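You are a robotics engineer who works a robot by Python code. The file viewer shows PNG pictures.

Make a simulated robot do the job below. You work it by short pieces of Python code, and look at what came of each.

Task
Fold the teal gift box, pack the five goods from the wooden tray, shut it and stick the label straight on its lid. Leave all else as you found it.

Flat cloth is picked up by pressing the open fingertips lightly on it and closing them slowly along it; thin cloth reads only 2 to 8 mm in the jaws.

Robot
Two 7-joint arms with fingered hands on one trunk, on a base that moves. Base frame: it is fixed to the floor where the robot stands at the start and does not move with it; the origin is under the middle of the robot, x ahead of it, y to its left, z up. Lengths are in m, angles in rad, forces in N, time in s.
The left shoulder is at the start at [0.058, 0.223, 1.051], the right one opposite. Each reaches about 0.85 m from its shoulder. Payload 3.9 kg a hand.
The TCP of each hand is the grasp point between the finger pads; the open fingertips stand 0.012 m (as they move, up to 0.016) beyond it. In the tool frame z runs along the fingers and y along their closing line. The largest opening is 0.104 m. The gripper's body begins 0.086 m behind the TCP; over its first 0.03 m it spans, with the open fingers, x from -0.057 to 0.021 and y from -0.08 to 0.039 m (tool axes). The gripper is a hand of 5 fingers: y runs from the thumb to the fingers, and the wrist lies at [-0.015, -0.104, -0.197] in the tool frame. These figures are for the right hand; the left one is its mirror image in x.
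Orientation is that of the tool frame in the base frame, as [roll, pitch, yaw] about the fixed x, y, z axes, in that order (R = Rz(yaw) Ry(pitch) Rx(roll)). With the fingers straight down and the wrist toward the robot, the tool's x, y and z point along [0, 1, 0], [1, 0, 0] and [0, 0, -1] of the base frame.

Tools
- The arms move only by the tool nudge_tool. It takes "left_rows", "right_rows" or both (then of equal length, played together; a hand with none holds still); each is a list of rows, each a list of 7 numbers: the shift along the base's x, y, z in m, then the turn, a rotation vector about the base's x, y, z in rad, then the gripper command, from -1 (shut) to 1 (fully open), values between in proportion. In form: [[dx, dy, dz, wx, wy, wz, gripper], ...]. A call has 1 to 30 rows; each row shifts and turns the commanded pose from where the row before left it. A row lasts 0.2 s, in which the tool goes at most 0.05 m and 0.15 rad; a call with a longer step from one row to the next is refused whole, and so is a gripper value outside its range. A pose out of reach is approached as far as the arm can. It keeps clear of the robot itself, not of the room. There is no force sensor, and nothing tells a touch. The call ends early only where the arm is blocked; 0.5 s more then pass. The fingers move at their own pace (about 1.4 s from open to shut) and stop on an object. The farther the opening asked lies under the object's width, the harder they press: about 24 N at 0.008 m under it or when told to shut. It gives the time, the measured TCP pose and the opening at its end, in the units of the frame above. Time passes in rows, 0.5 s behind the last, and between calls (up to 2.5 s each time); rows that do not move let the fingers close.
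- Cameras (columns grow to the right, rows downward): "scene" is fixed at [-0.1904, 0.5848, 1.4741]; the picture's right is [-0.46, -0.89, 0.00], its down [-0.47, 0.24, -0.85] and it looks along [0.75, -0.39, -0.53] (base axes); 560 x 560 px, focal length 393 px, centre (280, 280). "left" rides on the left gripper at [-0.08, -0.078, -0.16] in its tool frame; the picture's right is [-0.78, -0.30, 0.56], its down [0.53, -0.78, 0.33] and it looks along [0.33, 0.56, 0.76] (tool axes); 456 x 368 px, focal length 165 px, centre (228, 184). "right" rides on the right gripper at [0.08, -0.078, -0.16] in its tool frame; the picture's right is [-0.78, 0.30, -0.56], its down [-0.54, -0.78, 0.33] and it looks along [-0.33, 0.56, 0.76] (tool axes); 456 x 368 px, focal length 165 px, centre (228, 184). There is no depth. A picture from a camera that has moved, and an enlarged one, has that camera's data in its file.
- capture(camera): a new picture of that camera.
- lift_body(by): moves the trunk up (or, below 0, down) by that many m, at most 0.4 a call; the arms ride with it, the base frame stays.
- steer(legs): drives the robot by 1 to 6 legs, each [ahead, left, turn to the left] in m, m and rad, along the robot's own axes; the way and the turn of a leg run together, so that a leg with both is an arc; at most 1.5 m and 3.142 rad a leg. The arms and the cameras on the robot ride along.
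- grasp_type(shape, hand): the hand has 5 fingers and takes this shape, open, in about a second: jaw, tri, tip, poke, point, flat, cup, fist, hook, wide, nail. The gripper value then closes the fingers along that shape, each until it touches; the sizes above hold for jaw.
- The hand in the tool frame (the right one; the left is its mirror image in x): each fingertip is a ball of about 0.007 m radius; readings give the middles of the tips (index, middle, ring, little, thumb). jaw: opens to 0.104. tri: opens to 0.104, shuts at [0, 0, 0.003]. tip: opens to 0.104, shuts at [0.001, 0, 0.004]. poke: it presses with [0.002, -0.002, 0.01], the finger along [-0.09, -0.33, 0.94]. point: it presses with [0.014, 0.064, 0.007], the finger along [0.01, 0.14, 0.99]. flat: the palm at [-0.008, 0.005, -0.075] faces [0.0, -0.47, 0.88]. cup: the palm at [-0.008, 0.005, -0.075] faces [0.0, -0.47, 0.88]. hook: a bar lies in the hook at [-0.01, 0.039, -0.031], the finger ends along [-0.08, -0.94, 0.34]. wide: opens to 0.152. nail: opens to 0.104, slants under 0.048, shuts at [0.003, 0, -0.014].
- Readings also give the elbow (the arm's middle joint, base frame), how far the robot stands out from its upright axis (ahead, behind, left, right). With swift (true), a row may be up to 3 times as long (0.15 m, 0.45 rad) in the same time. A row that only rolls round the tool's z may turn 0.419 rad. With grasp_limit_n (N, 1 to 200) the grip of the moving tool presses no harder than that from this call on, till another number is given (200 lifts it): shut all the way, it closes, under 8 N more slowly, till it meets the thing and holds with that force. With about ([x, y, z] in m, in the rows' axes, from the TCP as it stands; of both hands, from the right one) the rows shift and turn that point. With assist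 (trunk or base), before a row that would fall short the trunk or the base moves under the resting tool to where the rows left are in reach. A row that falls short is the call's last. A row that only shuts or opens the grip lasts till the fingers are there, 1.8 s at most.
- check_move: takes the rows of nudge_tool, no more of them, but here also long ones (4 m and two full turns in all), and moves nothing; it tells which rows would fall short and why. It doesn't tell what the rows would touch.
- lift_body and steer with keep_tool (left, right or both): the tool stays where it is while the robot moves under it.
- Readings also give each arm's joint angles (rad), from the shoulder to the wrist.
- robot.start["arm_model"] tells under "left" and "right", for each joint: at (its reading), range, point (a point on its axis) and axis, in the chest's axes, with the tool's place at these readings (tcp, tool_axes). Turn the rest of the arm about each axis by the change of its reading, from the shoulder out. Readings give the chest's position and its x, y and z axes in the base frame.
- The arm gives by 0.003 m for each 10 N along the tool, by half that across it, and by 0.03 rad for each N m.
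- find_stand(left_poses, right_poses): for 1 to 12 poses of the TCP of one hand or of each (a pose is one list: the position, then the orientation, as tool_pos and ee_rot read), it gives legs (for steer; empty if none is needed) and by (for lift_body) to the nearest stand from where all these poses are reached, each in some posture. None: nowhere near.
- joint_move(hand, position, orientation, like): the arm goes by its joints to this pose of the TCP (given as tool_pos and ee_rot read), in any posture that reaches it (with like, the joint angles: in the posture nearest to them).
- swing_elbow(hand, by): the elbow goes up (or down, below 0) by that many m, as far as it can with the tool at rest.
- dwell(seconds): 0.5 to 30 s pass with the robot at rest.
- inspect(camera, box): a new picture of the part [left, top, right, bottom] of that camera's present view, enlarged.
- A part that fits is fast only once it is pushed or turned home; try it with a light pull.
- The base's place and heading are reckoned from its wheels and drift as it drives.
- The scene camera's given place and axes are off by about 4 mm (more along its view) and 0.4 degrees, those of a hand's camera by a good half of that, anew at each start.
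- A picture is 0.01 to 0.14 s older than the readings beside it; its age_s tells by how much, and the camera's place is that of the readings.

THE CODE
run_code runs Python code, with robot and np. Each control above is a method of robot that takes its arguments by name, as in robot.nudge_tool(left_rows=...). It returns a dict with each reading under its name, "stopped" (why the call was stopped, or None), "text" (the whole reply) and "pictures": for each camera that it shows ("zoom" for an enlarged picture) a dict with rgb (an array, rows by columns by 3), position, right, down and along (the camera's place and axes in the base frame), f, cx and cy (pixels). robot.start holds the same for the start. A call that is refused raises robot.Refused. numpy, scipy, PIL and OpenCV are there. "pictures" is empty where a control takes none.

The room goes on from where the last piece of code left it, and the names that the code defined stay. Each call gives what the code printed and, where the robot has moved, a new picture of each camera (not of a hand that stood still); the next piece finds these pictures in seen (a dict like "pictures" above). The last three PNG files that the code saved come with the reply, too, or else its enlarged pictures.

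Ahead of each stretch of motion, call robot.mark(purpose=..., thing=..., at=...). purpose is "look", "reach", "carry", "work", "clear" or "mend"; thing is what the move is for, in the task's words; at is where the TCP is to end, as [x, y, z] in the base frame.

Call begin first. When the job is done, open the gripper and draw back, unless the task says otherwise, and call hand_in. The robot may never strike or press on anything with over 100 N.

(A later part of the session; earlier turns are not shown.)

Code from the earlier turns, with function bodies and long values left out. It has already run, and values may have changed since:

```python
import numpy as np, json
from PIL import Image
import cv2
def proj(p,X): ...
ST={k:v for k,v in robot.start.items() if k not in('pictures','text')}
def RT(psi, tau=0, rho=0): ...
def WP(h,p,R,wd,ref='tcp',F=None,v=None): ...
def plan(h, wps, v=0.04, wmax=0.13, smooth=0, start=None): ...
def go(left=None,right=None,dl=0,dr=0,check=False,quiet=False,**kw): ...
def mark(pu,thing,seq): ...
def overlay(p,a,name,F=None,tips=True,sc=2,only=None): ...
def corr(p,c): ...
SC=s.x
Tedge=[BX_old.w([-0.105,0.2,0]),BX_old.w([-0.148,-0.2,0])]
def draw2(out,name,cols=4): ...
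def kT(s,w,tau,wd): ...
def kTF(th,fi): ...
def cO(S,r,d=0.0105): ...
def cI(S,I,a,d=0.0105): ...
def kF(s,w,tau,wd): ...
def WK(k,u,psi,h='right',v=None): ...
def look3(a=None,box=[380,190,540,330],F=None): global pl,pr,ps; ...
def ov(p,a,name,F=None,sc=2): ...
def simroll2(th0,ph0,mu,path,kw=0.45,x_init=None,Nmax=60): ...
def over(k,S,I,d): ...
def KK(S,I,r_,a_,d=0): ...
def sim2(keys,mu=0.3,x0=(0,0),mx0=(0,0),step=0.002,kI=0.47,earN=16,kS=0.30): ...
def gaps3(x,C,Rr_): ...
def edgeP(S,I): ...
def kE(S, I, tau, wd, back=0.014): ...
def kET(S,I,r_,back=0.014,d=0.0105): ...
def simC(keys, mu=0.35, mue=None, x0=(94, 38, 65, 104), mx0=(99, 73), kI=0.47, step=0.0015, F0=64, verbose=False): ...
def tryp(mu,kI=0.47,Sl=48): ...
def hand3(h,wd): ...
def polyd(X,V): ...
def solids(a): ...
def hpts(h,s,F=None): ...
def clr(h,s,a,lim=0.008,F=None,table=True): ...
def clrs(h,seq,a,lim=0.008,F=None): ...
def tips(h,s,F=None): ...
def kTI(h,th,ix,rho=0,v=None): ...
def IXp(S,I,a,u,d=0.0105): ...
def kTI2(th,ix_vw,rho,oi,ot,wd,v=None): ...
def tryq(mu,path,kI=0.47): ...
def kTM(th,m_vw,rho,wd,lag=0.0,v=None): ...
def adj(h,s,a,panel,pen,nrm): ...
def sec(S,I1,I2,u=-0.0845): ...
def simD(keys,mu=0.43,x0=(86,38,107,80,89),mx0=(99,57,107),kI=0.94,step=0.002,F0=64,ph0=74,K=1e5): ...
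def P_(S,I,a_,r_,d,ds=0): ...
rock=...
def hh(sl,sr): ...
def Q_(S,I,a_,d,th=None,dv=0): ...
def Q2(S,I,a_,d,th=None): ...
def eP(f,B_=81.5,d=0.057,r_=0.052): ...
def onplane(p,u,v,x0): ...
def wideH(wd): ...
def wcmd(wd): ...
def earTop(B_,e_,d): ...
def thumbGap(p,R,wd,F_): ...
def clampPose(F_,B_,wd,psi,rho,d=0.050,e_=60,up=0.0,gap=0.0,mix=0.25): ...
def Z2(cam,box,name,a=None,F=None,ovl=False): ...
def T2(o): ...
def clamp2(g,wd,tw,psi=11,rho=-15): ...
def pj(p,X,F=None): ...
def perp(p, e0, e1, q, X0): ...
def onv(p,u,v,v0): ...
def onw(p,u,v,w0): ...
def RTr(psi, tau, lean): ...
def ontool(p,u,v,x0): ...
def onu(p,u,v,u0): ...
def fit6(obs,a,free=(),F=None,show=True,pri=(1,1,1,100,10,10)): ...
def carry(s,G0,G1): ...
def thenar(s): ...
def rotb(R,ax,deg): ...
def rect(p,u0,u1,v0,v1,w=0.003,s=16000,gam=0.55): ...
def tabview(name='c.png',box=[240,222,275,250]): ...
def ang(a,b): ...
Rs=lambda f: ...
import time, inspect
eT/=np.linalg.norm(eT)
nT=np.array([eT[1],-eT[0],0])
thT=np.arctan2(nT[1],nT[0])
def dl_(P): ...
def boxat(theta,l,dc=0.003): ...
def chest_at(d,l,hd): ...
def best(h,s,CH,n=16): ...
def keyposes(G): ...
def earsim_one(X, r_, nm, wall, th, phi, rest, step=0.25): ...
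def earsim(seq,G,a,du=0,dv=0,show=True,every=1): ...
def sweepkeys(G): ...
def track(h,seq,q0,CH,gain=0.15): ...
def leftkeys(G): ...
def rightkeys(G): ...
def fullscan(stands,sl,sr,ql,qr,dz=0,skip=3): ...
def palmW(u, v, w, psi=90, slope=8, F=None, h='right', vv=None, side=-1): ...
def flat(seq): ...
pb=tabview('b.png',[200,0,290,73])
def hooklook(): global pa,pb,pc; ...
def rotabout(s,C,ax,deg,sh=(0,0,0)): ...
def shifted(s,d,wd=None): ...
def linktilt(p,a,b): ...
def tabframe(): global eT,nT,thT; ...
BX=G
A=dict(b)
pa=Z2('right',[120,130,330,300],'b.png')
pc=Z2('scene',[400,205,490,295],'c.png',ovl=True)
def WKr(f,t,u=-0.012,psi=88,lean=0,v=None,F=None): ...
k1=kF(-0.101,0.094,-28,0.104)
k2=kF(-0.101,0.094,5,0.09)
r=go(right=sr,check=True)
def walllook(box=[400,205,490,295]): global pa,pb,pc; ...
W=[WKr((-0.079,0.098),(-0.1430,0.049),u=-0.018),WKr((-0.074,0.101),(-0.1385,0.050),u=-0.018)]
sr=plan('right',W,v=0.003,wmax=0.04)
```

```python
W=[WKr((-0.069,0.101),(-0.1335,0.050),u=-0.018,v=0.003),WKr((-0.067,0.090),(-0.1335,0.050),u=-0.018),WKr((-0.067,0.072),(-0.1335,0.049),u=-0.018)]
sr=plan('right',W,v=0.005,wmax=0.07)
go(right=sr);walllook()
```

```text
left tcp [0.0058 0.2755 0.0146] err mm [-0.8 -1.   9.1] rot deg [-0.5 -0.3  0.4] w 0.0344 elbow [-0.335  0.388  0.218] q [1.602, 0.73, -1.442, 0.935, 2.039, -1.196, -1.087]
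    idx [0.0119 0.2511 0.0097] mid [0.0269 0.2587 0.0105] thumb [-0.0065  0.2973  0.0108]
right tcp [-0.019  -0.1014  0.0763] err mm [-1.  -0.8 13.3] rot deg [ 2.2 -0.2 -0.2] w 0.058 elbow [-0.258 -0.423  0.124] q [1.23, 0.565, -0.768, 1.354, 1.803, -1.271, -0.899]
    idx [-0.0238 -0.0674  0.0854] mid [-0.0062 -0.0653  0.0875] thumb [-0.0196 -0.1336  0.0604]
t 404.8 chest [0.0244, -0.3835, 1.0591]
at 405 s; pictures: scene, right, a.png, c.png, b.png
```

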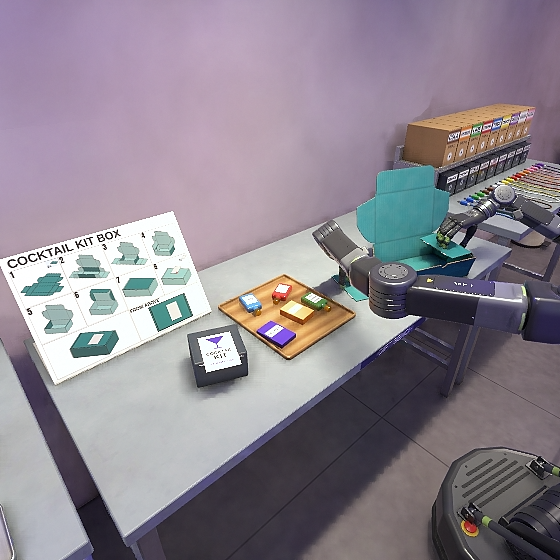

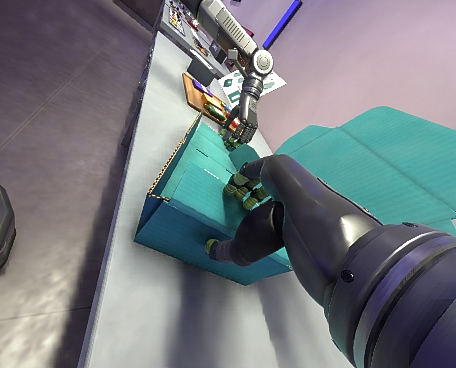

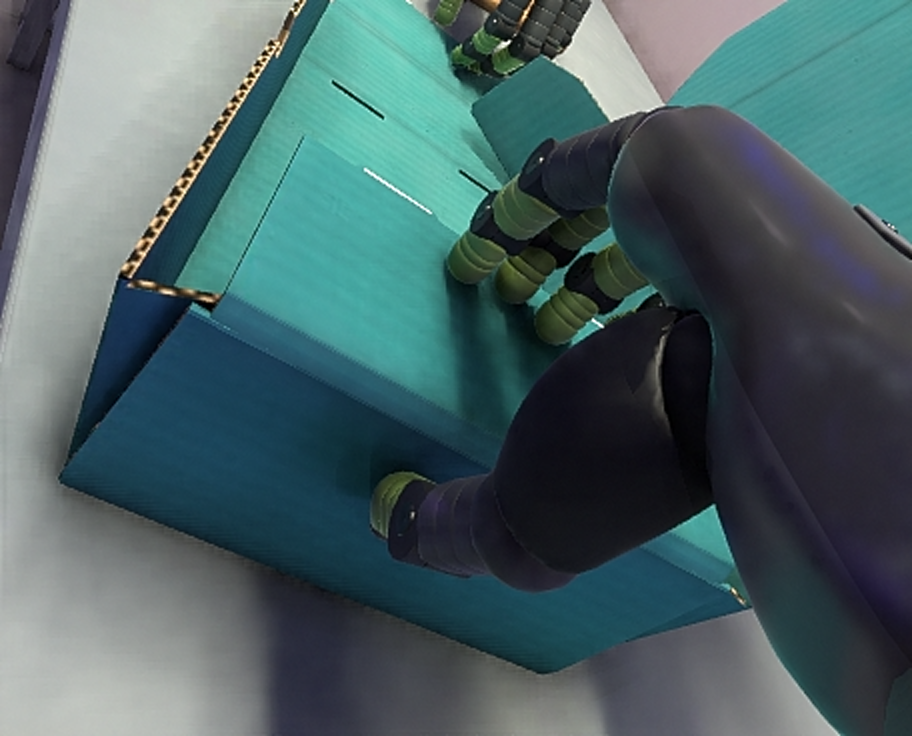

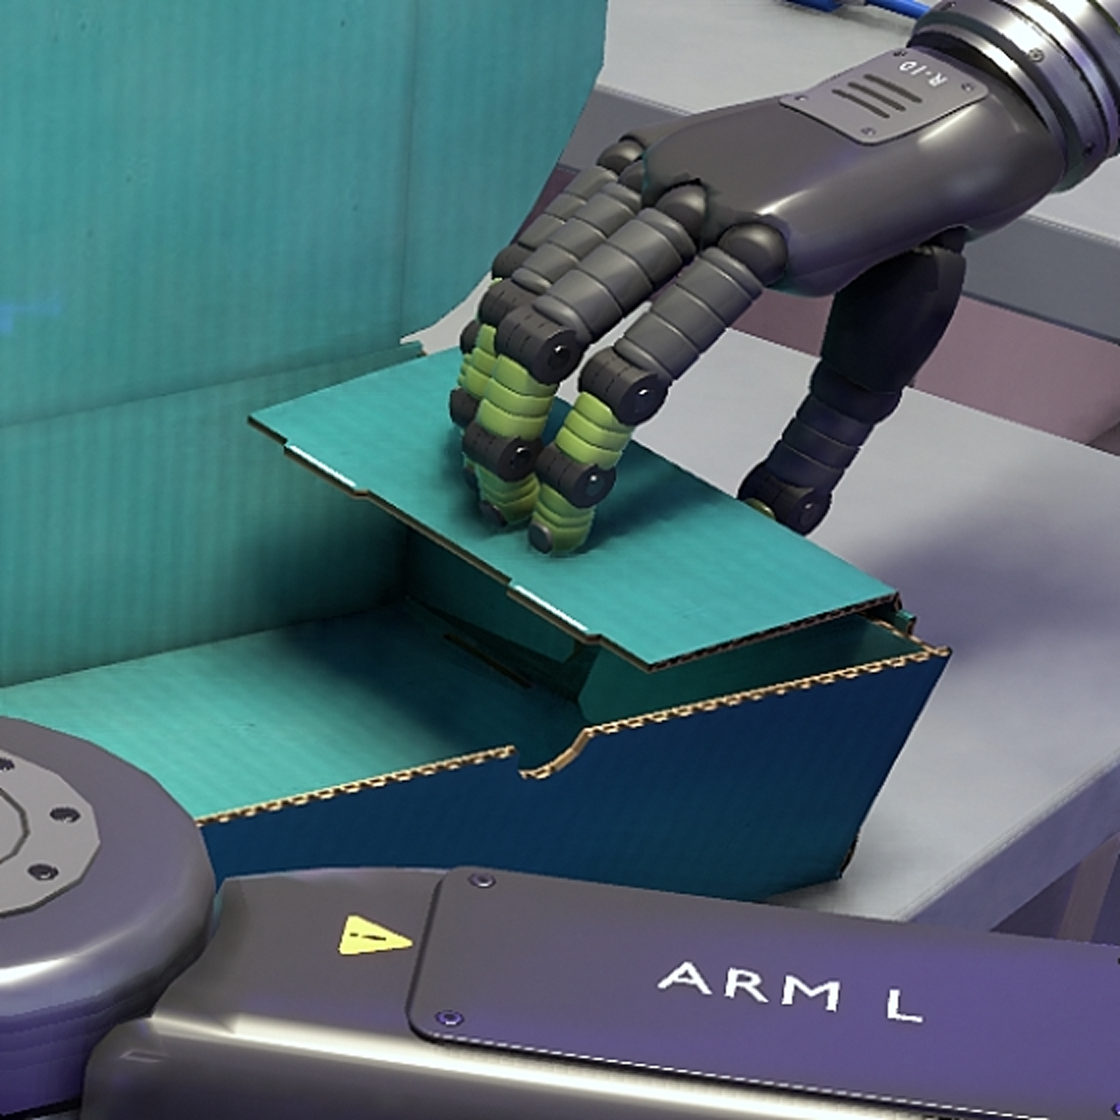

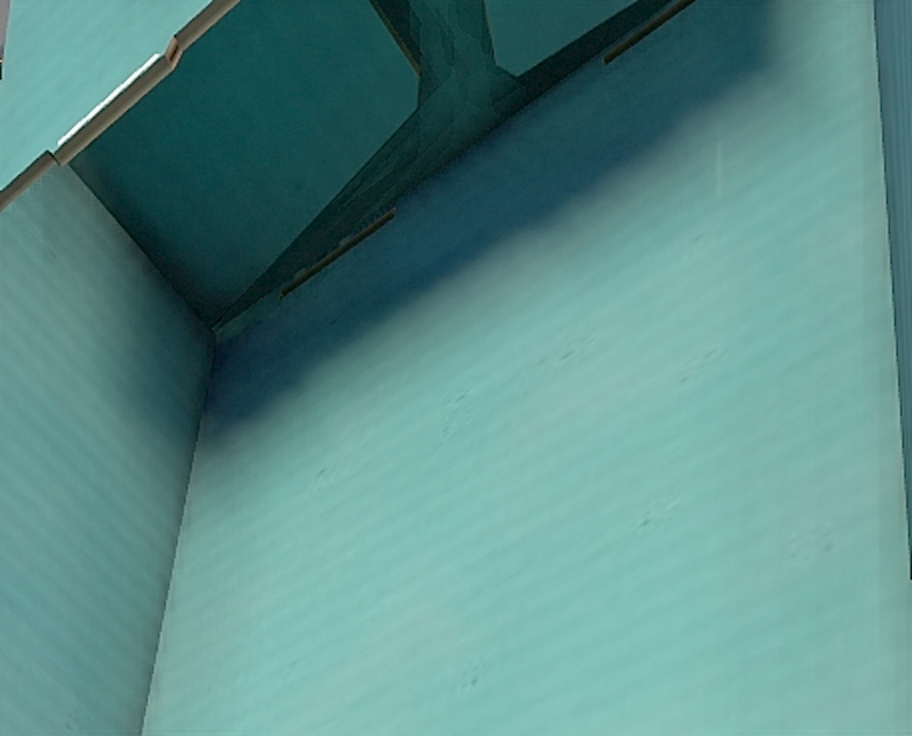

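```python
W=[WKr((-0.070,0.086),(-0.139,0.052),u=-0.018),WKr((-0.078,0.097),(-0.142,0.050),u=-0.018)]
sr=plan('right',W,v=0.006,wmax=0.08)
mark('mend','right wall of the teal gift box',sr)
go(right=sr);walllook()
t=time.time();o=simD(rock);print(time.time()-t,type(o))
import dis
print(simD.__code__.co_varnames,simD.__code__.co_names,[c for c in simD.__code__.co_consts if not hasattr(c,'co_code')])
```

```text
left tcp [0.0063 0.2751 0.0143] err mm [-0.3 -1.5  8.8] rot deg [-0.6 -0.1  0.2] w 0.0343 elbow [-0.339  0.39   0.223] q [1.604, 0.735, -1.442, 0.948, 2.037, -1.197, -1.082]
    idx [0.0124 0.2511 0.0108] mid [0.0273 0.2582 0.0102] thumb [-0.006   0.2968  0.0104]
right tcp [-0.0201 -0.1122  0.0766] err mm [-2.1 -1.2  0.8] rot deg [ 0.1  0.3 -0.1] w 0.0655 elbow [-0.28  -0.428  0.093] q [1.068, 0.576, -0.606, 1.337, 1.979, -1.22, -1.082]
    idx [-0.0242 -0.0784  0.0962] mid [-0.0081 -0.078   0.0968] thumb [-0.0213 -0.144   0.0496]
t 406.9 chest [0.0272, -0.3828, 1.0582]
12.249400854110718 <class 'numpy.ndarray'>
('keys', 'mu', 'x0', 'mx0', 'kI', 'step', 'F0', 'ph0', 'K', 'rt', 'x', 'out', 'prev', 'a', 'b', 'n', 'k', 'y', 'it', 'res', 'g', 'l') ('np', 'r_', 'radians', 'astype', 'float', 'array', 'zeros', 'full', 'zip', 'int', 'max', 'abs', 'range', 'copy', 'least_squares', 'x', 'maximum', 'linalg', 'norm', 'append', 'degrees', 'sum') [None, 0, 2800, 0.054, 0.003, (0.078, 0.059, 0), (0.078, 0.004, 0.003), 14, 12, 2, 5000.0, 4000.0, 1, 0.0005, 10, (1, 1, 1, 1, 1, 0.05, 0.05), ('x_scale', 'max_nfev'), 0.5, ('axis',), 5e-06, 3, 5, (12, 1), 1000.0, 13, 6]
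at 407 s; pictures: scene, right, a.png, c.png, b.png
```

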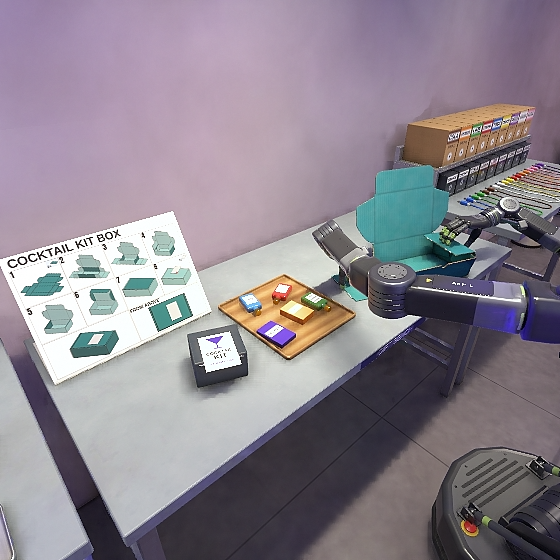

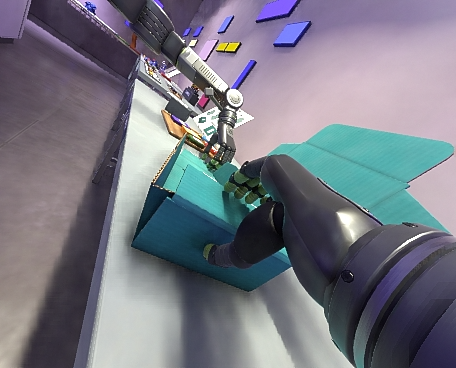

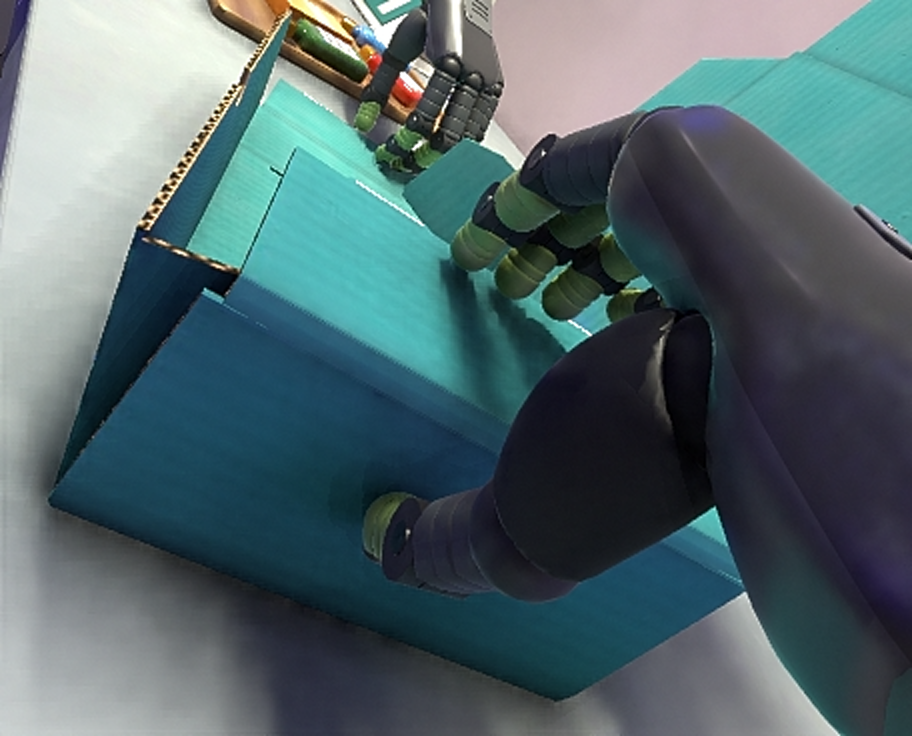

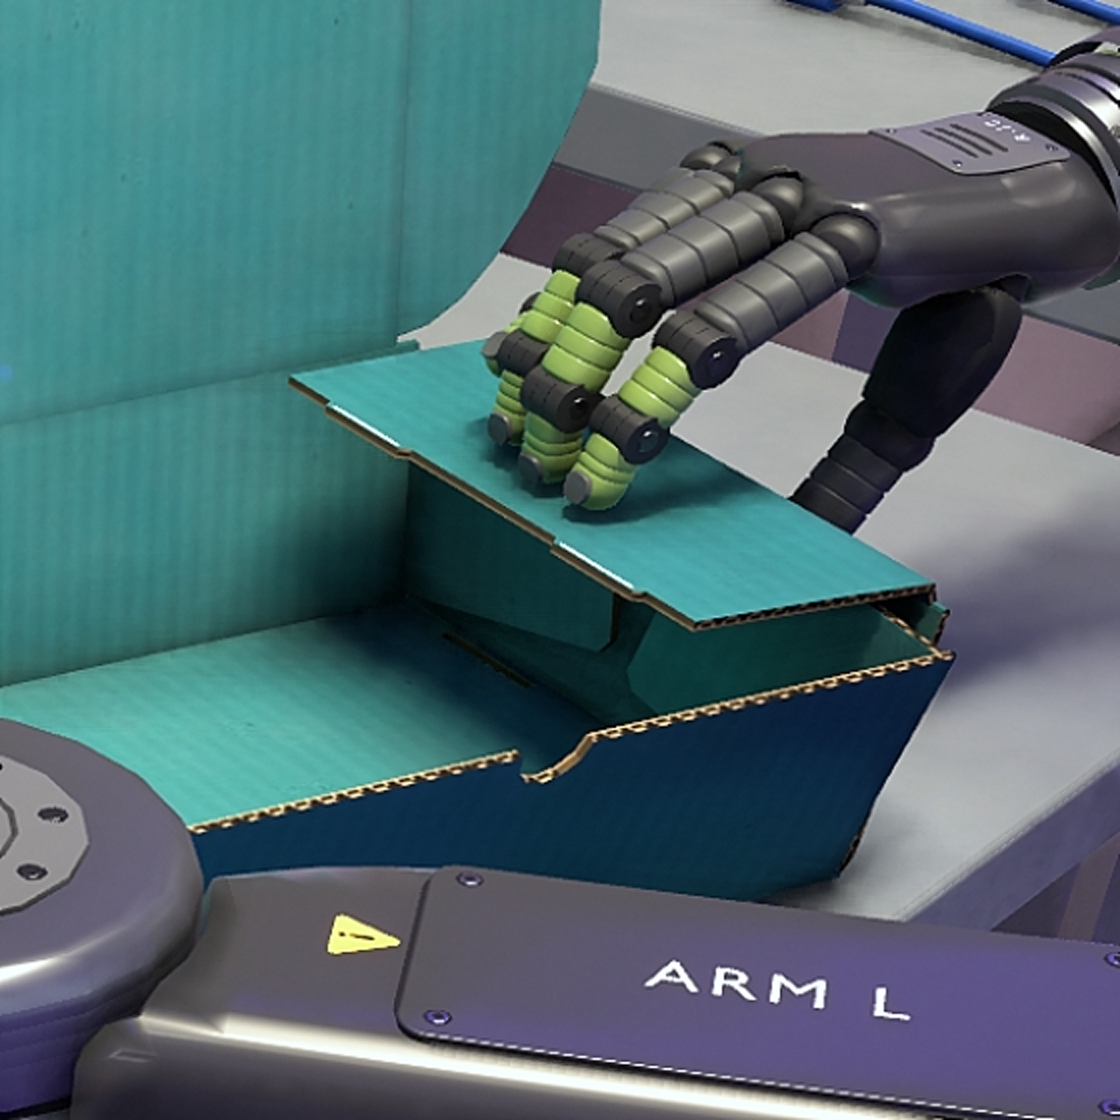

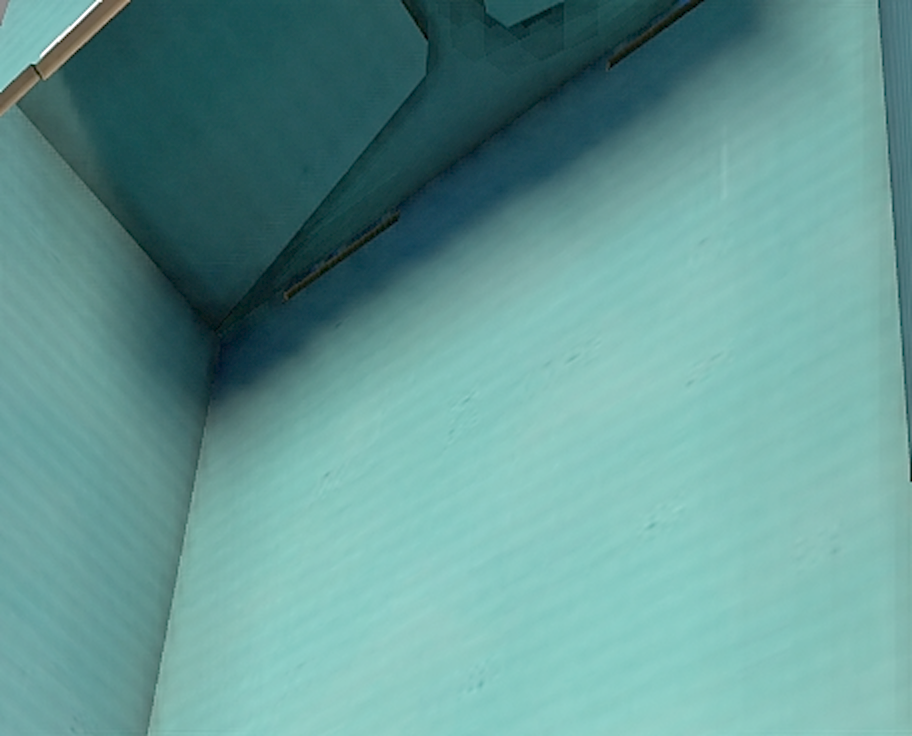

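```python
print(o.shape);print(np.round(o[::3],1) if np.abs(o).max()>5 else np.round(o[::3],3))
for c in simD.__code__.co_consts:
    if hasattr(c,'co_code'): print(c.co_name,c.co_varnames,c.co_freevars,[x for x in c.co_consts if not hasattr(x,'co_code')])
```

```text
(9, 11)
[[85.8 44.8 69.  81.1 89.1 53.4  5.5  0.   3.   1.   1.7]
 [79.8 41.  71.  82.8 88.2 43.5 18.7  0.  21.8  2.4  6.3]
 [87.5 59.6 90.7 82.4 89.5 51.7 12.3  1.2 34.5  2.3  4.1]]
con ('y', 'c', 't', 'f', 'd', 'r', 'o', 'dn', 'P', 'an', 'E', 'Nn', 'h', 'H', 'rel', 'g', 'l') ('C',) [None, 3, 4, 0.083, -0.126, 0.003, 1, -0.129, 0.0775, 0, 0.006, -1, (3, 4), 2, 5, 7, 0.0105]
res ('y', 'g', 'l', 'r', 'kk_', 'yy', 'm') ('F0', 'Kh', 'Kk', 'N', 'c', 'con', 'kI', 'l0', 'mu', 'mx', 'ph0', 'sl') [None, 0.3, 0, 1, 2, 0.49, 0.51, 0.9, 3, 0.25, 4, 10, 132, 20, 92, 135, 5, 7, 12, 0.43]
at 407 s; pictures: none, as the robot has not moved
```

```python
cand=[[-0.123,0.097,-0.19,0.06],[-0.123,0.087,-0.19,0.06],[-0.128,0.083,-0.19,0.06],[-0.134,0.081,-0.19,0.06],[-0.132,0.0865,-0.19,0.06],[-0.118,0.0858,-0.19,0.06],[-0.105,0.082,-0.17,0.055],[-0.092,0.076,-0.155,0.05],[-0.082,0.064,-0.146,0.047],[-0.084,0.050,-0.143,0.043],[-0.095,0.036,-0.141,0.036],[-0.112,0.028,-0.140,0.032]]
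t=time.time()
o=simD(cand,mu=0.5,x0=(81,36,61,75.5,89),mx0=(99,76,125),step=0.003);print(time.time()-t)
print('   S    h1    h2    F    ear    a   Ff   Ft   ...');print(np.round(o,1))
```

```text
8.972519159317017
   S    h1    h2    F    ear    a   Ff   Ft   ...
[[ 81.   31.3  58.4  76.2  88.7  16.1  20.1   0.   20.9  -1.1   7.1]
 [ 79.6  32.4  58.4  76.5  87.   15.8  25.8   0.   26.3   2.    9.7]
 [ 77.3  35.1  58.1  77.   86.4  12.9  27.3   0.   20.8   2.3  10.2]
 [ 77.4  34.7  58.5  77.   86.5  12.9  18.2   0.   13.1  -0.    6.6]
 [ 85.8  33.4  58.1  77.   99.3  12.9  19.5   0.   13.8  -1.1   6.9]
 [ 94.6  32.9  57.1  79.3 113.1  12.9  22.2   0.   14.5  -0.8   8. ]
 [103.6  32.4  56.2  84.7 128.6  13.   24.7   0.   15.3  -0.5   9.1]
 [106.1  31.9  58.4  87.2 132.3  19.   38.2   0.   29.4  -2.   14.8]
 [106.9  32.7  60.7  88.6 132.5  19.7  60.    0.   43.9  -0.   22.8]
 [107.3  33.9  64.2  90.1 132.2  19.7  86.5   0.   62.2   8.6  30.1]
 [ 98.   40.2  73.5  86.5 113.5  19.7 104.2   1.1  72.1   9.7  36.8]]
at 407 s; pictures: none, as the robot has not moved
```

```python
def wsim(keys,dur,mu,x0,mx0=(99,76,125),kS=0.3,kF=0.45,F0=64,kE=0.13,ph0=65,rt=0.0706,dt=6e-4,K=1e5,ne=2):
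    # keys: (B,n,4) finger v,w thumb v,w (right wall, v<0); dur: (n-1,) seconds. returns (B,n,10)
    keys=np.array(keys,float);B,n,_=keys.shape;one=np.ones(B);mu=mu*one;x0=np.radians(np.array(x0,float))*np.ones((B,5))
    q=np.stack([x0[:,0],x0[:,0]+x0[:,1],x0[:,0]+x0[:,1]+x0[:,2],x0[:,3],x0[:,4]]);qd=np.zeros_like(q)
    rest=np.radians(np.array(mx0,float))[:,None]*0.5*one;M=np.array([3e-3,4e-5,6e-4,2e-3,1e-3])[:,None];Cd=np.array([.05,.012,.03,.05,.018])[:,None]
    LN=np.array([.0775,.006,.0755]);F0=np.radians(F0);ph0=np.radians(ph0);rt=rt*one
    # contacts: ear point index, panel index
    CP=np.array([0,0,0,1,1,2,2,3,3,4]);CS=np.array([0,1,2,0,2,0,2,1,2,0]);nc=len(CP);st=np.zeros((nc,B));su=np.zeros((nc,B));g0=np.zeros((nc,B));sf=np.zeros((2,B));stb=np.zeros(B)
    out=np.zeros((B,n,10));mxf=np.zeros(B);first=True;sel=np.array([2,0])
    for j in range(n-1):
        ns=int(dur[j]/dt)
        for i in range(ns):
            t=(i+1)/ns;kk=keys[:,j]*(1-t)+keys[:,j+1]*t
            ex=-np.cos(q[:3]);ey=np.sin(q[:3]);nx=ey;ny=-ex      # n: inside of the fold
            hx=np.stack([-.129*one,-.129+LN[0]*ex[0],-.129+LN[0]*ex[0]+LN[1]*ex[1]]);hy=np.stack([.003*one,.003+LN[0]*ey[0],.003+LN[0]*ey[0]+LN[1]*ey[1]])
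            cF,sF,cp,sp=np.cos(q[3]),np.sin(q[3]),np.cos(q[4]),np.sin(q[4])
            d=np.stack([.054*one,.0766*one,.0766*one,(.004+.073*cF)/sF,np.maximum((.073*cF-.0015)/sF,.001)]);r=np.stack([rt,.058*one,.005*one,.0725*one,.0725*one])
            d=d[CP];r=r[CP]
            py=.003+r*sF+d*sp*cF;px=-.126-d*cp
            uF=r*sF+d*sp*cF;up=d*cp*sF;xp=d*sp;yF=r*cF-d*sp*sF;yp=d*cp*cF
            rx=px-hx[CS];ry=py-hy[CS];Ex,Ey,Nx,Ny=ex[CS],ey[CS],nx[CS],ny[CS]
            a=rx*Ex+ry*Ey;g=rx*Nx+ry*Ny-.0028
            pen=np.where((a>-.002)&(a<LN[CS][:,None]+.002)&(g>-.004),-g,-1)
            # panel point velocity
            vhx=np.stack([0*one,LN[0]*nx[0]*qd[0],LN[0]*nx[0]*qd[0]+LN[1]*nx[1]*qd[1]]);vhy=np.stack([0*one,LN[0]*ny[0]*qd[0],LN[0]*ny[0]*qd[0]+LN[1]*ny[1]*qd[1]])
            vx=xp*qd[4]-(vhx[CS]+a*Nx*qd[CS]);vy=yF*qd[3]+yp*qd[4]-(vhy[CS]+a*Ny*qd[CS]);vu=uF*qd[3]+up*qd[4]
            N=np.where(pen>0,np.maximum(K*pen-40*(vx*Nx+vy*Ny),0),0)
            st=st+(vx*Ex+vy*Ey)*dt;su=su+vu*dt;m=np.hypot(st,su)*K*.5+1e-9;sc=np.minimum(1,mu*N/m);st*=sc;su*=sc
            ft=-K*.5*st;fu=-K*.5*su;fx=N*Nx+ft*Ex;fy=N*Ny+ft*Ey       # on the ear
            Q=np.zeros_like(q);Q[3]=ne*(fu*uF+fy*yF).sum(0);Q[4]=ne*(fu*up+fx*xp+fy*yp).sum(0)
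            PX=np.zeros((3,B));PY=np.zeros((3,B));PM=np.zeros((3,B))
            for k in range(3):
                w_=CS==k;PX[k]=-ne*fx[w_].sum(0);PY[k]=-ne*fy[w_].sum(0);PM[k]=-ne*(N[w_]*a[w_]-.0014*ft[w_]).sum(0)
            # finger on the inner wall, thumb on the outer
            cx=np.stack([kk[:,0],kk[:,2]])-hx[sel];cy=np.stack([kk[:,1],kk[:,3]])-hy[sel];af=cx*ex[sel]+cy*ey[sel];pf=cx*nx[sel]+cy*ny[sel]+.0084
            Nf=np.where((pf>0)&(af<.079)&(af>-.003),3200*pf,0)
            if first: a0=af.copy();first=False
            sf=np.clip(sf+af-a0,-.9*Nf/4000,.9*Nf/4000);a0=af;Tf=4000*sf
            for z,k in enumerate(sel):
                PX[k]+=Nf[z]*nx[k]+Tf[z]*ex[k];PY[k]+=Nf[z]*ny[k]+Tf[z]*ey[k];PM[k]+=Nf[z]*(af[z]-sf[z])+.0014*Tf[z]
            # tab on the base
            tx=hx[2]+.0772*ex[2];ty=hy[2]+.0772*ey[2];dx=np.maximum(-.1205-tx,0);dy=np.maximum(ty-.0044,1e-5*0+ (ty-.0044)*(dx==0));ds=np.hypot(dx,dy)+1e-9
            dsg=np.where(dx>0,ds,ty-.0044);Nb=np.maximum(.0015-dsg,0)*K*.5;bx=np.where(dx>0,-dx/ds,0);by=np.where(dx>0,dy/ds,1)
            vt=(vhx[2]+.0772*nx[2]*qd[2])*by-(vhy[2]+.0772*ny[2]*qd[2])*bx;stb=np.clip(stb+vt*dt,-mu*Nb/2e4,mu*Nb/2e4);tb=-2e4*stb
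            gx=Nb*bx+tb*by;gy=Nb*by-tb*bx;PX[2]+=gx;PY[2]+=gy;PM[2]+=.0772*(gx*nx[2]+gy*ny[2])
            Q[2]+=PM[2];Q[1]+=PM[1]+LN[1]*(PX[2]*nx[1]+PY[2]*ny[1]);Q[0]+=PM[0]+LN[0]*((PX[1]+PX[2])*nx[0]+(PY[1]+PY[2])*ny[0])
            th=np.stack([q[0],q[1]-q[0],q[2]-q[1]]);rest=np.minimum(np.maximum(rest,.5*th),th+.21);T=kS*(th-rest)+20*np.maximum(th-2.356,0)
            Q[0]+=-T[0]+T[1];Q[1]+=-T[1]+T[2];Q[2]-=T[2];Q[3]-=ne*(kF*(q[3]-F0)+100*np.maximum(q[3]-1.61,0));Q[4]-=ne*(kE*(q[4]-ph0)+20*np.maximum(q[4]-2.356,0))
            qd=(qd+dt*Q/M)/(1+dt*Cd/M);q=q+dt*qd;mxf=np.maximum(mxf,Nf[0])
        out[:,j+1]=np.stack([*np.degrees(th),np.degrees(q[3]),np.degrees(q[4]),af[0]*1e3,Nf[0],Nf[1],N[[1,2,7,8]].sum(0),mxf],1)
    return out
today=[[-0.100,0.094,-0.163,0.046],[-0.100,0.094,-0.163,0.046],[-0.088,0.093,-0.147,0.048],[-0.080,0.0905,-0.1435,0.049],[-0.079,0.098,-0.143,0.049],[-0.074,0.101,-0.1385,0.05],[-0.069,0.101,-0.1335,0.05],[-0.067,0.09,-0.1335,0.05],[-0.067,0.072,-0.1335,0.049],[-0.070,0.086,-0.139,0.052],[-0.078,0.097,-0.142,0.05]]
mus=np.array([0.3,0.4,0.5,0.6]);t=time.time()
o=wsim([today]*4,[0.4]*10,mus,(70,42,64,77,88));print(time.time()-t)
for m_,x in zip(mus,o): print('mu',m_,'   S h1 h2 F ear a Ff Ft Near maxF');print(np.round(x[1:],1))
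```

```text
8.60271692276001
mu 0.3    S h1 h2 F ear a Ff Ft Near maxF
[[74.3 37.6 64.  80.2 86.2 48.4  3.4  0.   4.4 44.7]
 [77.4 37.1 64.1 80.1 90.8 55.6  3.   2.1  4.1 44.7]
 [81.2 36.7 64.4 80.3 87.8 57.7  1.2  3.4  2.8 44.7]
 [81.7 34.  59.9 78.4 87.6 59.4  0.1  3.9  1.7 44.7]
 [85.6 29.2 58.5 77.5 89.3 59.8  0.   8.   2.6 44.7]
 [90.8 26.5 57.2 77.6 95.7 57.3  0.  10.4  3.2 44.7]
 [90.8 30.8 62.2 78.9 93.7 57.3  0.5 10.4  3.9 44.7]
 [90.6 36.2 73.8 79.8 92.5 58.6  2.  11.  14.4 44.7]
 [87.8 37.4 62.9 79.5 89.3 57.8  0.   0.9  2.8 44.7]
 [83.5 33.9 59.5 78.5 88.1 57.6  0.   2.7  1.9 44.7]]
mu 0.4    S h1 h2 F ear a Ff Ft Near maxF
[[74.3 37.5 64.1 80.2 86.2 48.5  3.4  0.   4.4 44.7]
 [77.4 37.1 64.1 80.1 90.8 55.6  3.   2.1  4.1 44.7]
 [81.4 36.4 64.2 80.4 96.9 57.5  2.6  2.9  4.  44.7]
 [81.5 34.  60.1 78.4 87.6 59.7  0.1  4.4  1.5 44.7]
 [85.6 29.4 58.3 77.4 90.3 59.8  0.   8.1  2.2 44.7]
 [90.7 26.7 56.9 77.4 96.7 57.5  0.  10.5  2.7 44.7]
 [91.6 20.  70.3 77.7 97.5 57.4  7.8  8.2 34.5 44.7]
 [90.6 32.5 77.3 79.5 92.3 59.1  2.8 11.  21.8 44.7]
 [87.9 34.7 65.1 79.2 89.3 58.   0.1  0.6  2.1 44.7]
 [83.5 31.2 62.1 78.3 88.1 57.8  0.1  2.5  1.6 44.7]]
mu 0.5    S h1 h2 F ear a Ff Ft Near maxF
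[[ 74.   37.9  64.   80.4  86.1  48.8   3.    0.    3.9  44.7]
 [ 77.1  37.2  64.3  80.3  90.7  56.1   2.7   2.9   3.5  44.7]
 [ 81.1  36.6  64.3  80.5  96.8  57.9   2.3   3.7   3.4  44.7]
 [ 81.   33.6  60.9  78.3  88.3  60.4   0.4   5.6   1.9  44.7]
 [ 85.5  29.5  58.3  77.2  91.4  59.9   0.    8.4   2.   44.7]
 [ 90.7  26.7  56.7  77.2  97.7  57.6   0.   10.7   2.4  44.7]
 [ 91.9  18.7  70.8  77.5  98.9  57.2   9.7   7.4  37.   44.7]
 [ 91.7  14.   86.8  77.9  97.7  59.8  30.9   8.1 124.2  44.7]
 [ 90.2  14.8  79.   77.4  95.7  57.1  15.2   0.   59.1  44.7]
 [ 85.   20.   70.5  77.   88.4  56.8   5.7   0.   22.6  44.7]]
mu 0.6    S h1 h2 F ear a Ff Ft Near maxF
[[ 73.6  38.2  64.   80.5  86.1  49.3   2.7   0.    3.4  44.7]
 [ 76.8  37.3  64.6  80.4  90.8  56.5   2.1   3.7   2.6  44.7]
 [ 80.8  36.8  64.5  80.7  96.8  58.4   1.8   4.7   2.6  44.7]
 [ 80.9  33.6  60.9  78.2  89.4  60.5   0.4   5.8   1.7  44.7]
 [ 85.4  29.6  58.3  77.   92.5  60.    0.1   8.6   1.8  44.7]
 [ 90.6  26.7  56.6  76.9  98.6  57.7   0.   10.9   2.2  44.7]
 [ 92.2  17.8  71.   77.3 100.3  56.9  11.2   6.7  38.   44.7]
 [ 92.   13.6  85.2  77.7  99.3  59.3  36.9   7.3 130.4  44.7]
 [ 90.5  14.1  78.5  77.2  97.1  56.8  18.1   0.   62.5  44.7]
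 [ 84.8  18.8  71.4  76.7  88.9  57.4   7.6   0.   27.1  44.7]]
at 407 s; pictures: none, as the robot has not moved
```

```python
VAR=[(0.5,0.001,0.001),(0.6,-0.001,0.001),(0.52,-0.001,-0.001),(0.58,0.001,-0.001)]
K0=[-0.078,0.097,-0.142,0.049];KE=[[-0.096,0.034,-0.139,0.036],[-0.1165,0.026,-0.1355,0.03]]
def mk(P):
    P=np.array(P).reshape(len(P),-1,3);mid=np.concatenate([P,np.full(P.shape[:2]+(1,),0.047)],2)
    return np.concatenate([np.tile(K0,(len(P),1,1)),mid,np.tile(KE,(len(P),1,1))],1)
def ev(P,x0=(81,28,62,76,88),**kw):
    Kk=mk(P);KK_=np.concatenate([Kk+[dv,dw,dv,dw] for m,dv,dw in VAR]);mu=np.repeat([v[0] for v in VAR],len(P))
    o=wsim(KK_,[0.36]*(Kk.shape[1]-1),mu,x0,mx0=(99,64,125),kF=0.7,**kw).reshape(len(VAR),len(P),-1,10)
    I=o[:,:,-1,1]+o[:,:,-1,2];c=np.maximum(176-I,0)*0.5+o[:,:,-1,9]/10+np.maximum(o[:,:,:,2].max(2)-115,0)*0.15+np.maximum(84-o[:,:,-3:,3].mean(2),0)*0.8
    return np.nan_to_num(c,nan=99).mean(0),o
seeds=[[[-0.112,0.098,-0.15],[-0.112,0.086,-0.16],[-0.132,0.079,-0.18],[-0.124,0.085,-0.17],[-0.098,0.079,-0.15],[-0.085,0.066,-0.143],[-0.084,0.05,-0.14]],
 [[-0.08,0.086,-0.145],[-0.088,0.082,-0.157],[-0.098,0.08,-0.157],[-0.098,0.076,-0.155],[-0.092,0.065,-0.151],[-0.091,0.053,-0.146],[-0.093,0.043,-0.143]],
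 [[-0.098,0.097,-0.145],[-0.1,0.085,-0.16],[-0.118,0.078,-0.17],[-0.112,0.076,-0.165],[-0.1,0.07,-0.155],[-0.092,0.06,-0.146],[-0.088,0.047,-0.141]],
 [[-0.105,0.097,-0.145],[-0.107,0.085,-0.16],[-0.118,0.078,-0.17],[-0.108,0.083,-0.15],[-0.09,0.076,-0.142],[-0.08,0.063,-0.14],[-0.083,0.047,-0.139]]]
rs=np.random.RandomState(1);S_=np.array(seeds).reshape(4,-1)
P=np.concatenate([S_]+[S_+rs.randn(*S_.shape)*0.004 for k in range(11)])
t=time.time();c,o=ev(P);print(time.time()-t,np.round(c[:4],1),np.round(np.sort(c)[:10],1))
pool=list(zip(c,P))
i=c.argmin();print(np.round(mk(P[i:i+1])[0],4));print(np.round(o[1,i,1:],1))
```

```text
10.218777656555176 [39.3 11.9 20.1 20.2] [11.8 11.8 11.9 11.9 12.2 12.4 12.4 12.6 12.6 12.9]
[[-0.078   0.097  -0.142   0.049 ]
 [-0.0765  0.0825 -0.1485  0.047 ]
 [-0.0938  0.0869 -0.158   0.047 ]
 [-0.0924  0.0769 -0.1588  0.047 ]
 [-0.0976  0.0797 -0.1548  0.047 ]
 [-0.0912  0.0651 -0.1503  0.047 ]
 [-0.0955  0.0533 -0.1467  0.047 ]
 [-0.0932  0.045  -0.1457  0.047 ]
 [-0.096   0.034  -0.139   0.036 ]
 [-0.1165  0.026  -0.1355  0.03  ]]
[[ 84.3  12.9  82.8  76.7  91.6  58.5  35.1   0.   88.2  35.1]
 [ 80.9  16.7  78.   76.6  87.1  45.7  30.2   0.   62.   36.1]
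 [ 81.6  12.2  85.9  76.8  87.4  46.5  52.6   0.  113.   52.6]
 [ 81.1  14.4  82.7  76.8  87.1  41.7  46.8   0.   95.2  52.6]
 [ 82.4   8.6  94.1  77.3  87.8  48.5  76.4   0.  173.2  76.4]
 [ 83.1   7.1 101.1  77.7  87.9  47.2  99.9   0.  240.5  99.9]
 [ 89.8  16.8 122.3  82.   89.8  52.2  31.3   0.    1.  105.4]
 [ 89.2  54.2 103.3  82.6  89.7  56.2   5.8   0.   32.6 105.4]
 [ 90.2  57.7 118.9  82.8  90.2  56.9  17.3   2.6 125.7 105.4]]
at 407 s; pictures: none, as the robot has not moved
```

```python
for i in (0,3): print(np.round(mk(P[i:i+1])[0,1:],3).tolist());print(np.round(o[0,i,1:],1))
```

```text
[[-0.112, 0.098, -0.15, 0.047], [-0.112, 0.086, -0.16, 0.047], [-0.132, 0.079, -0.18, 0.047], [-0.124, 0.085, -0.17, 0.047], [-0.098, 0.079, -0.15, 0.047], [-0.085, 0.066, -0.143, 0.047], [-0.084, 0.05, -0.14, 0.047], [-0.096, 0.034, -0.139, 0.036], [-0.116, 0.026, -0.136, 0.03]]
[[ 76.   31.6  61.1  76.4  85.6  37.2   1.5   0.    2.7  17.6]
 [ 76.1  24.4  70.9  76.5  85.9  35.6  34.8   0.   37.6  34.8]
 [ 62.4  38.2  67.9  80.7  83.3  32.6  40.1   0.   22.6  40.1]
 [ 65.6  37.1  68.9  80.6  88.5  37.2  23.1   0.   12.7  40.1]
 [ 83.   36.6  68.1  84.4 115.   38.8  26.6   0.   14.5  40.1]
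 [ 90.7  41.7  62.5  89.5 128.2  43.3  49.3   0.   28.5  49.3]
 [ 90.8  48.4  56.1  90.1 129.1  47.7  96.    0.   55.6  96. ]
 [ 90.8  43.9  61.8  90.2 128.6  41.7 153.5   0.   86.4 153.5]
 [ 89.7  70.3 105.1  84.2  89.8  56.1  15.7   9.8   8.2 171.2]]
[[-0.105, 0.097, -0.145, 0.047], [-0.107, 0.085, -0.16, 0.047], [-0.118, 0.078, -0.17, 0.047], [-0.108, 0.083, -0.15, 0.047], [-0.09, 0.076, -0.142, 0.047], [-0.08, 0.063, -0.14, 0.047], [-0.083, 0.047, -0.139, 0.047], [-0.096, 0.034, -0.139, 0.036], [-0.116, 0.026, -0.136, 0.03]]
[[ 80.3  26.5  63.5  76.3  86.9  37.9   5.8   3.8   9.6  17.6]
 [ 80.7  20.4  73.5  76.6  87.1  34.3  35.2   0.   55.1  35.2]
 [ 80.3  21.   74.   76.6  86.9  23.3  53.2   0.   71.   53.2]
 [ 81.   19.1  75.2  76.6  87.2  32.9  40.2   0.   58.6  53.2]
 [ 93.1  18.2  73.8  78.1 106.   34.3  45.8   0.   67.   53.2]
 [ 93.6  26.7  66.8  78.5 107.8  44.5  78.6   0.  115.9  78.6]
 [ 93.4  23.5  74.6  78.7 107.   46.4 119.8   0.  177.7 119.8]
 [ 92.8  14.4  90.4  78.8 104.   42.6 155.5   0.  243.8 155.5]
 [ 89.6  72.  102.6  84.2  89.8  56.   18.3   9.9  16.7 163.3]]
at 407 s; pictures: none, as the robot has not moved
```

```python
def ev(P,x0=(81,28,62,76,88),**kw):
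    Kk=mk(P);KK_=np.concatenate([Kk+[dv,dw,dv,dw] for m,dv,dw in VAR]);mu=np.repeat([v[0] for v in VAR],len(P))
    o=wsim(KK_,[0.33]*(Kk.shape[1]-1),mu,x0,mx0=(99,64,125),kF=0.7,**kw).reshape(len(VAR),len(P),-1,10)
    I=o[:,:,-1,1]+o[:,:,-1,2];c=np.maximum(176-I,0)*0.3+np.maximum(o[:,:,-1,9]-25,0)/4+np.maximum(o[:,:,:,2].max(2)-115,0)*0.15+np.maximum(84-o[:,:,-3:,3].mean(2),0)*0.8
    return np.nan_to_num(c,nan=99).mean(0),o
seeds=[[[-0.118,0.097,-0.16],[-0.119,0.084,-0.17],[-0.135,0.079,-0.18],[-0.112,0.079,-0.16],[-0.098,0.077,-0.145],[-0.086,0.070,-0.140],[-0.082,0.060,-0.139],[-0.085,0.047,-0.139]],
 [[-0.122,0.097,-0.16],[-0.123,0.083,-0.17],[-0.145,0.076,-0.18],[-0.125,0.084,-0.16],[-0.105,0.082,-0.145],[-0.088,0.074,-0.140],[-0.082,0.062,-0.139],[-0.085,0.047,-0.139]],
 [[-0.115,0.097,-0.16],[-0.117,0.084,-0.17],[-0.138,0.078,-0.18],[-0.132,0.087,-0.165],[-0.108,0.086,-0.142],[-0.085,0.078,-0.139],[-0.080,0.064,-0.139],[-0.085,0.047,-0.139]],
 [[-0.120,0.097,-0.16],[-0.122,0.084,-0.17],[-0.132,0.080,-0.18],[-0.104,0.078,-0.15],[-0.118,0.076,-0.15],[-0.098,0.074,-0.141],[-0.086,0.062,-0.139],[-0.085,0.047,-0.139]]]
S_=np.array(seeds).reshape(4,-1);pool=[]
def gen(P,nk=10):
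    global pool
    c,o=ev(P);pool=sorted(pool+list(zip(c,P,o.transpose(1,0,2,3))),key=lambda x:x[0])[:nk];print(np.round([x[0] for x in pool[:6]],1))
gen(np.concatenate([S_]+[S_+rs.randn(*S_.shape)*0.003 for k in range(19)]))
def step(sig,n=80):
    E=np.array([x[1] for x in pool]);i=rs.randint(len(E),size=(3,n));P=E[i[0]]+0.5*(E[i[1]]-E[i[2]])*(rs.rand(n,1)<0.5)+rs.randn(n,E.shape[1])*sig*(rs.rand(n,E.shape[1])<0.45);gen(P)
t=time.time()
for sig in (0.004,0.004,0.003): step(sig)
print(time.time()-t)
```

```text
[39.3 40.  41.4 43.4 44.9 46.1]
[30.4 37.5 38.  38.1 38.4 38.6]
[27.8 30.4 35.  36.1 36.8 36.8]
[23.9 25.1 26.2 27.8 29.1 29.2]
36.913530349731445
at 407 s; pictures: none, as the robot has not moved
```

```python
for sig in (0.003,0.003,0.002,0.002): step(sig)
c,P,o=pool[0];print(np.round(mk([P])[0,1:],4).tolist())
for k in (0,1): print(np.round(o[k,1:],1))
print(np.round(o[:,-1],1))
```

```text
[10.8 16.8 18.1 19.  19.8 19.9]
[10.4 10.8 12.  12.4 12.7 14. ]
[10.3 10.4 10.8 10.9 11.  11.7]
[ 9.1  9.4  9.8 10.  10.  10. ]
[[-0.1132, 0.091, -0.1657, 0.047], [-0.1171, 0.0847, -0.1726, 0.047], [-0.1537, 0.0707, -0.1837, 0.047], [-0.1293, 0.0775, -0.166, 0.047], [-0.1011, 0.0755, -0.1419, 0.047], [-0.0783, 0.0809, -0.1393, 0.047], [-0.0806, 0.067, -0.139, 0.047], [-0.0937, 0.0428, -0.1499, 0.047], [-0.096, 0.034, -0.139, 0.036], [-0.1165, 0.026, -0.1355, 0.03]]
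[[ 79.6  26.7  65.6  76.7  86.7  29.8  17.8   0.   22.   17.8]
 [ 78.6  26.3  68.8  77.1  86.5  26.6  33.3   0.   37.7  33.3]
 [ 45.6  48.9  65.8  83.9  81.1  30.8  37.2   4.8  11.6  40.9]
 [ 62.5  46.5  67.6  85.1 105.8  34.5  30.1   0.    9.2  40.9]
 [ 83.4  41.9  70.1  92.3 122.5  35.3  23.6   5.5   8.9  40.9]
 [ 88.2  37.5  67.5  79.7  89.4  50.1   0.4   1.7   1.9  40.9]
 [ 88.7  34.3  85.   79.8  89.5  50.5   4.5   1.4  23.5  40.9]
 [ 89.2  35.8 109.8  80.1  89.6  53.6  15.    0.  145.9  40.9]
 [ 89.4  37.4 115.   80.2  89.7  59.1  14.8   0.  180.5  40.9]
 [ 90.2  44.6 126.6  80.4  90.4  58.4  26.    8.9 286.7  40.9]]
[[ 80.   26.4  64.7  76.4  86.8  27.3  18.1   0.   21.5  18.1]
 [ 79.8  25.3  67.3  76.5  86.7  22.9  34.5   0.   39.4  34.5]
 [ 49.4  48.9  60.5  80.5  79.3  23.7  42.7   0.   12.4  47. ]
 [ 66.2  46.2  62.8  81.4 105.5  27.5  37.3   0.   10.2  47. ]
 [ 85.5  44.7  62.9  92.2 134.9  30.2  31.9   0.    9.1  47. ]
 [ 83.7  37.1  70.1  84.4 103.   54.8   3.7   6.8   3.7  47. ]
 [ 86.2  26.2  83.4  84.9 104.6  53.2  37.9   1.3  46.8  47. ]
 [ 87.5  55.8  94.9  86.2  89.5  51.5   5.3   0.    4.7  65.6]
 [ 89.1  62.8  95.4  83.2  89.7  55.4   4.    0.   13.2  65.6]
 [ 90.1  64.1 114.   83.4  90.1  56.3  13.5   2.8  86.1  65.6]]
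[[ 90.2  44.6 126.6  80.4  90.4  58.4  26.    8.9 286.7  40.9]
 [ 90.1  64.1 114.   83.4  90.1  56.3  13.5   2.8  86.1  65.6]
 [ 90.2  53.6 121.6  81.9  90.3  59.4  21.9   2.6 193.3  47.1]
 [ 90.1  61.8 114.9  83.2  90.2  58.7  11.3   9.2  93.4  54.3]]
at 407 s; pictures: none, as the robot has not moved
```

```python
def mkL(P):
    P=np.array(P).reshape(len(P),-1,2);P=np.concatenate([np.tile([[-0.268,-0.007],[-0.252,0.05]],(len(P),1,1)),P],1)
    return np.concatenate([P,np.tile([-0.5,-0.2],P.shape[:2]+(1,))],2)
VL=[(0.5,0.002,0.0015,72,60),(0.6,-0.002,0.0015,70,66),(0.52,-0.002,-0.0015,68,60),(0.58,0.002,-0.0015,73,64)]
def evL(P):
    Kk=mkL(P);KK_=np.concatenate([Kk+[dv,dw,0,0] for m,dv,dw,_,_ in VL]);rp=lambda i:np.repeat([v[i] for v in VL],len(P)).astype(float)
    x0=np.zeros((len(KK_),5));x0[:,3]=rp(3);x0[:,4]=rp(4)
    o=wsim(KK_,[0.36]*(Kk.shape[1]-1),rp(0),x0,mx0=(0,0,0),kF=0.75,F0=rp(3)-2,ph0=rp(4)).reshape(len(VL),len(P),-1,10)
    c=np.maximum(89.5-o[:,:,-1,3],0)+np.maximum(o[:,:,-1,9]-25,0)/5+np.maximum(o[:,:,:,2].max(2)-70,0)*0.1+np.maximum(o[:,:,-1,0]-88,0)*0.3+np.maximum(np.abs(o[:,:,-1,6]-20)-6,0)*0.3+np.maximum(o[:,:,:,5].max(2)-68,0)*0.5
    return np.nan_to_num(c,nan=99).mean(0),o
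seeds=[[[-0.22,0.095],[-0.18,0.112],[-0.15,0.108],[-0.13,0.094],[-0.11,0.083],[-0.092,0.076]],
       [[-0.225,0.085],[-0.19,0.10],[-0.165,0.098],[-0.145,0.088],[-0.12,0.081],[-0.098,0.077]],
       [[-0.22,0.10],[-0.175,0.125],[-0.135,0.12],[-0.12,0.10],[-0.125,0.083],[-0.095,0.075]]]
S_=np.array(seeds).reshape(3,-1);ev0=ev;ev=evL;pool=[]
c,o=evL(S_)
for i in range(3): print(round(c[i],1));print(np.round(o[1,i,1:],1))
```

```text
32.2
[[ 20.8   3.4   6.5  68.   66.   49.9   1.1   0.    0.    3.4]
 [ 39.6  10.6  12.3  68.   66.   48.6   1.3   0.    0.    3.4]
 [ 49.   25.   25.   66.4  68.5  45.6   2.2   0.    0.    3.4]
 [ 52.3  40.3  38.3  66.2  70.5  45.4   3.    0.    0.    3.6]
 [ 57.   46.8  48.3  67.3  79.2  43.5  22.1   0.   11.5  22.1]
 [ 69.8  44.4  50.5  67.3 100.   40.7  51.7   0.   28.6  51.7]
 [ 82.7  44.   50.1  72.1 122.1  40.8  57.    0.   31.4  57. ]]
24.2
[[ 20.8   3.4   6.5  68.   66.   49.9   1.1   0.    0.    3.4]
 [ 34.3  12.   13.4  68.   66.   45.7   1.4   0.    0.    3.4]
 [ 41.8  27.2  27.2  68.   66.   40.7   2.9   0.    0.    3.4]
 [ 43.8  42.5  40.4  68.   66.   40.6   3.5   0.    0.    3.9]
 [ 48.1  52.5  47.9  69.   74.7  39.8  19.1   0.    6.7  19.1]
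 [ 63.9  54.6  45.1  68.4 100.7  38.   47.2   0.   19.3  47.2]
 [ 79.1  54.7  44.3  75.1 127.2  39.3  46.7   0.   19.1  49.1]]
46.8
[[ 20.8   3.4   6.5  68.   66.   49.9   1.1   0.    0.    3.4]
 [ 41.3   9.8  11.7  68.   66.   52.2   1.3   0.    0.    3.4]
 [ 56.   19.5  19.7  65.5  72.4  53.    1.6   0.    0.    3.4]
 [ 61.1  35.6  34.3  65.2  75.3  52.6   2.5   0.    0.    3.4]
 [ 60.9  42.1  49.3  67.   78.8  50.   20.7   0.   14.6  20.7]
 [ 58.6  33.4  59.8  67.7  75.1  41.6  64.4   0.   36.5  64.4]
 [ 78.6  31.1  61.   68.2 107.6  43.4  75.9   0.   56.2  77.1]]
at 407 s; pictures: none, as the robot has not moved
```

```python
ps=Z2('scene',[330,200,560,430],'a.png')
pr=robot.capture(camera='right')['pictures']['right'];Image.fromarray(cv2.resize(pr['rgb'],None,fx=2,fy=2,interpolation=cv2.INTER_CUBIC)).save('r.png')
pl=robot.capture(camera='left')['pictures']['left'];overlay(pl,A,'l.png')
print(ST['stands out'],dl_(BX.O),np.degrees(BX.th-thT),dl_(np.r_[ST['robot x, y, heading'][:2],0.8]))
ps0=corr(robot.capture(camera='scene')['pictures']['scene'],SC)
for d,l in [(-0.477,-0.39),(-0.2,-0.39),(-0.3,-0.67),(-0.6,-0.75),(-0.9,-0.6),(0,-0.6),(0,-0.9)]:
    P=Tedge[0]+d*nT+l*eT;P[2]=0;print(d,l,np.round(proj(ps0,P)[0]),np.round(proj(pr,P)[0]*2),round((P-pr['position'])@pr['along'],2))
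```

```text
[0.709, 0.423, 0.495, 0.469] (np.float64(0.14425463970249397), np.float64(-0.19902528153268353)) -20.42903994124767 (np.float64(-0.44417749667837586), np.float64(-0.047701466631899433))
-0.477 -0.39 [557. 502.] [-48117.  30023.] 0.01
-0.2 -0.39 [482. 452.] [-796. 1496.] 0.19
-0.3 -0.67 [534. 429.] [ 3414. -3049.] -0.07
-0.6 -0.75 [622. 465.] [1309. -363.] -0.33
-0.9 -0.6 [720. 555.] [1331.  -56.] -0.42
0 -0.6 [461. 398.] [-498. 1977.] 0.17
0 -0.9 [489. 368.] [ 3546. -7912.] -0.04
at 407 s; pictures: a.png, r.png, l.png
```

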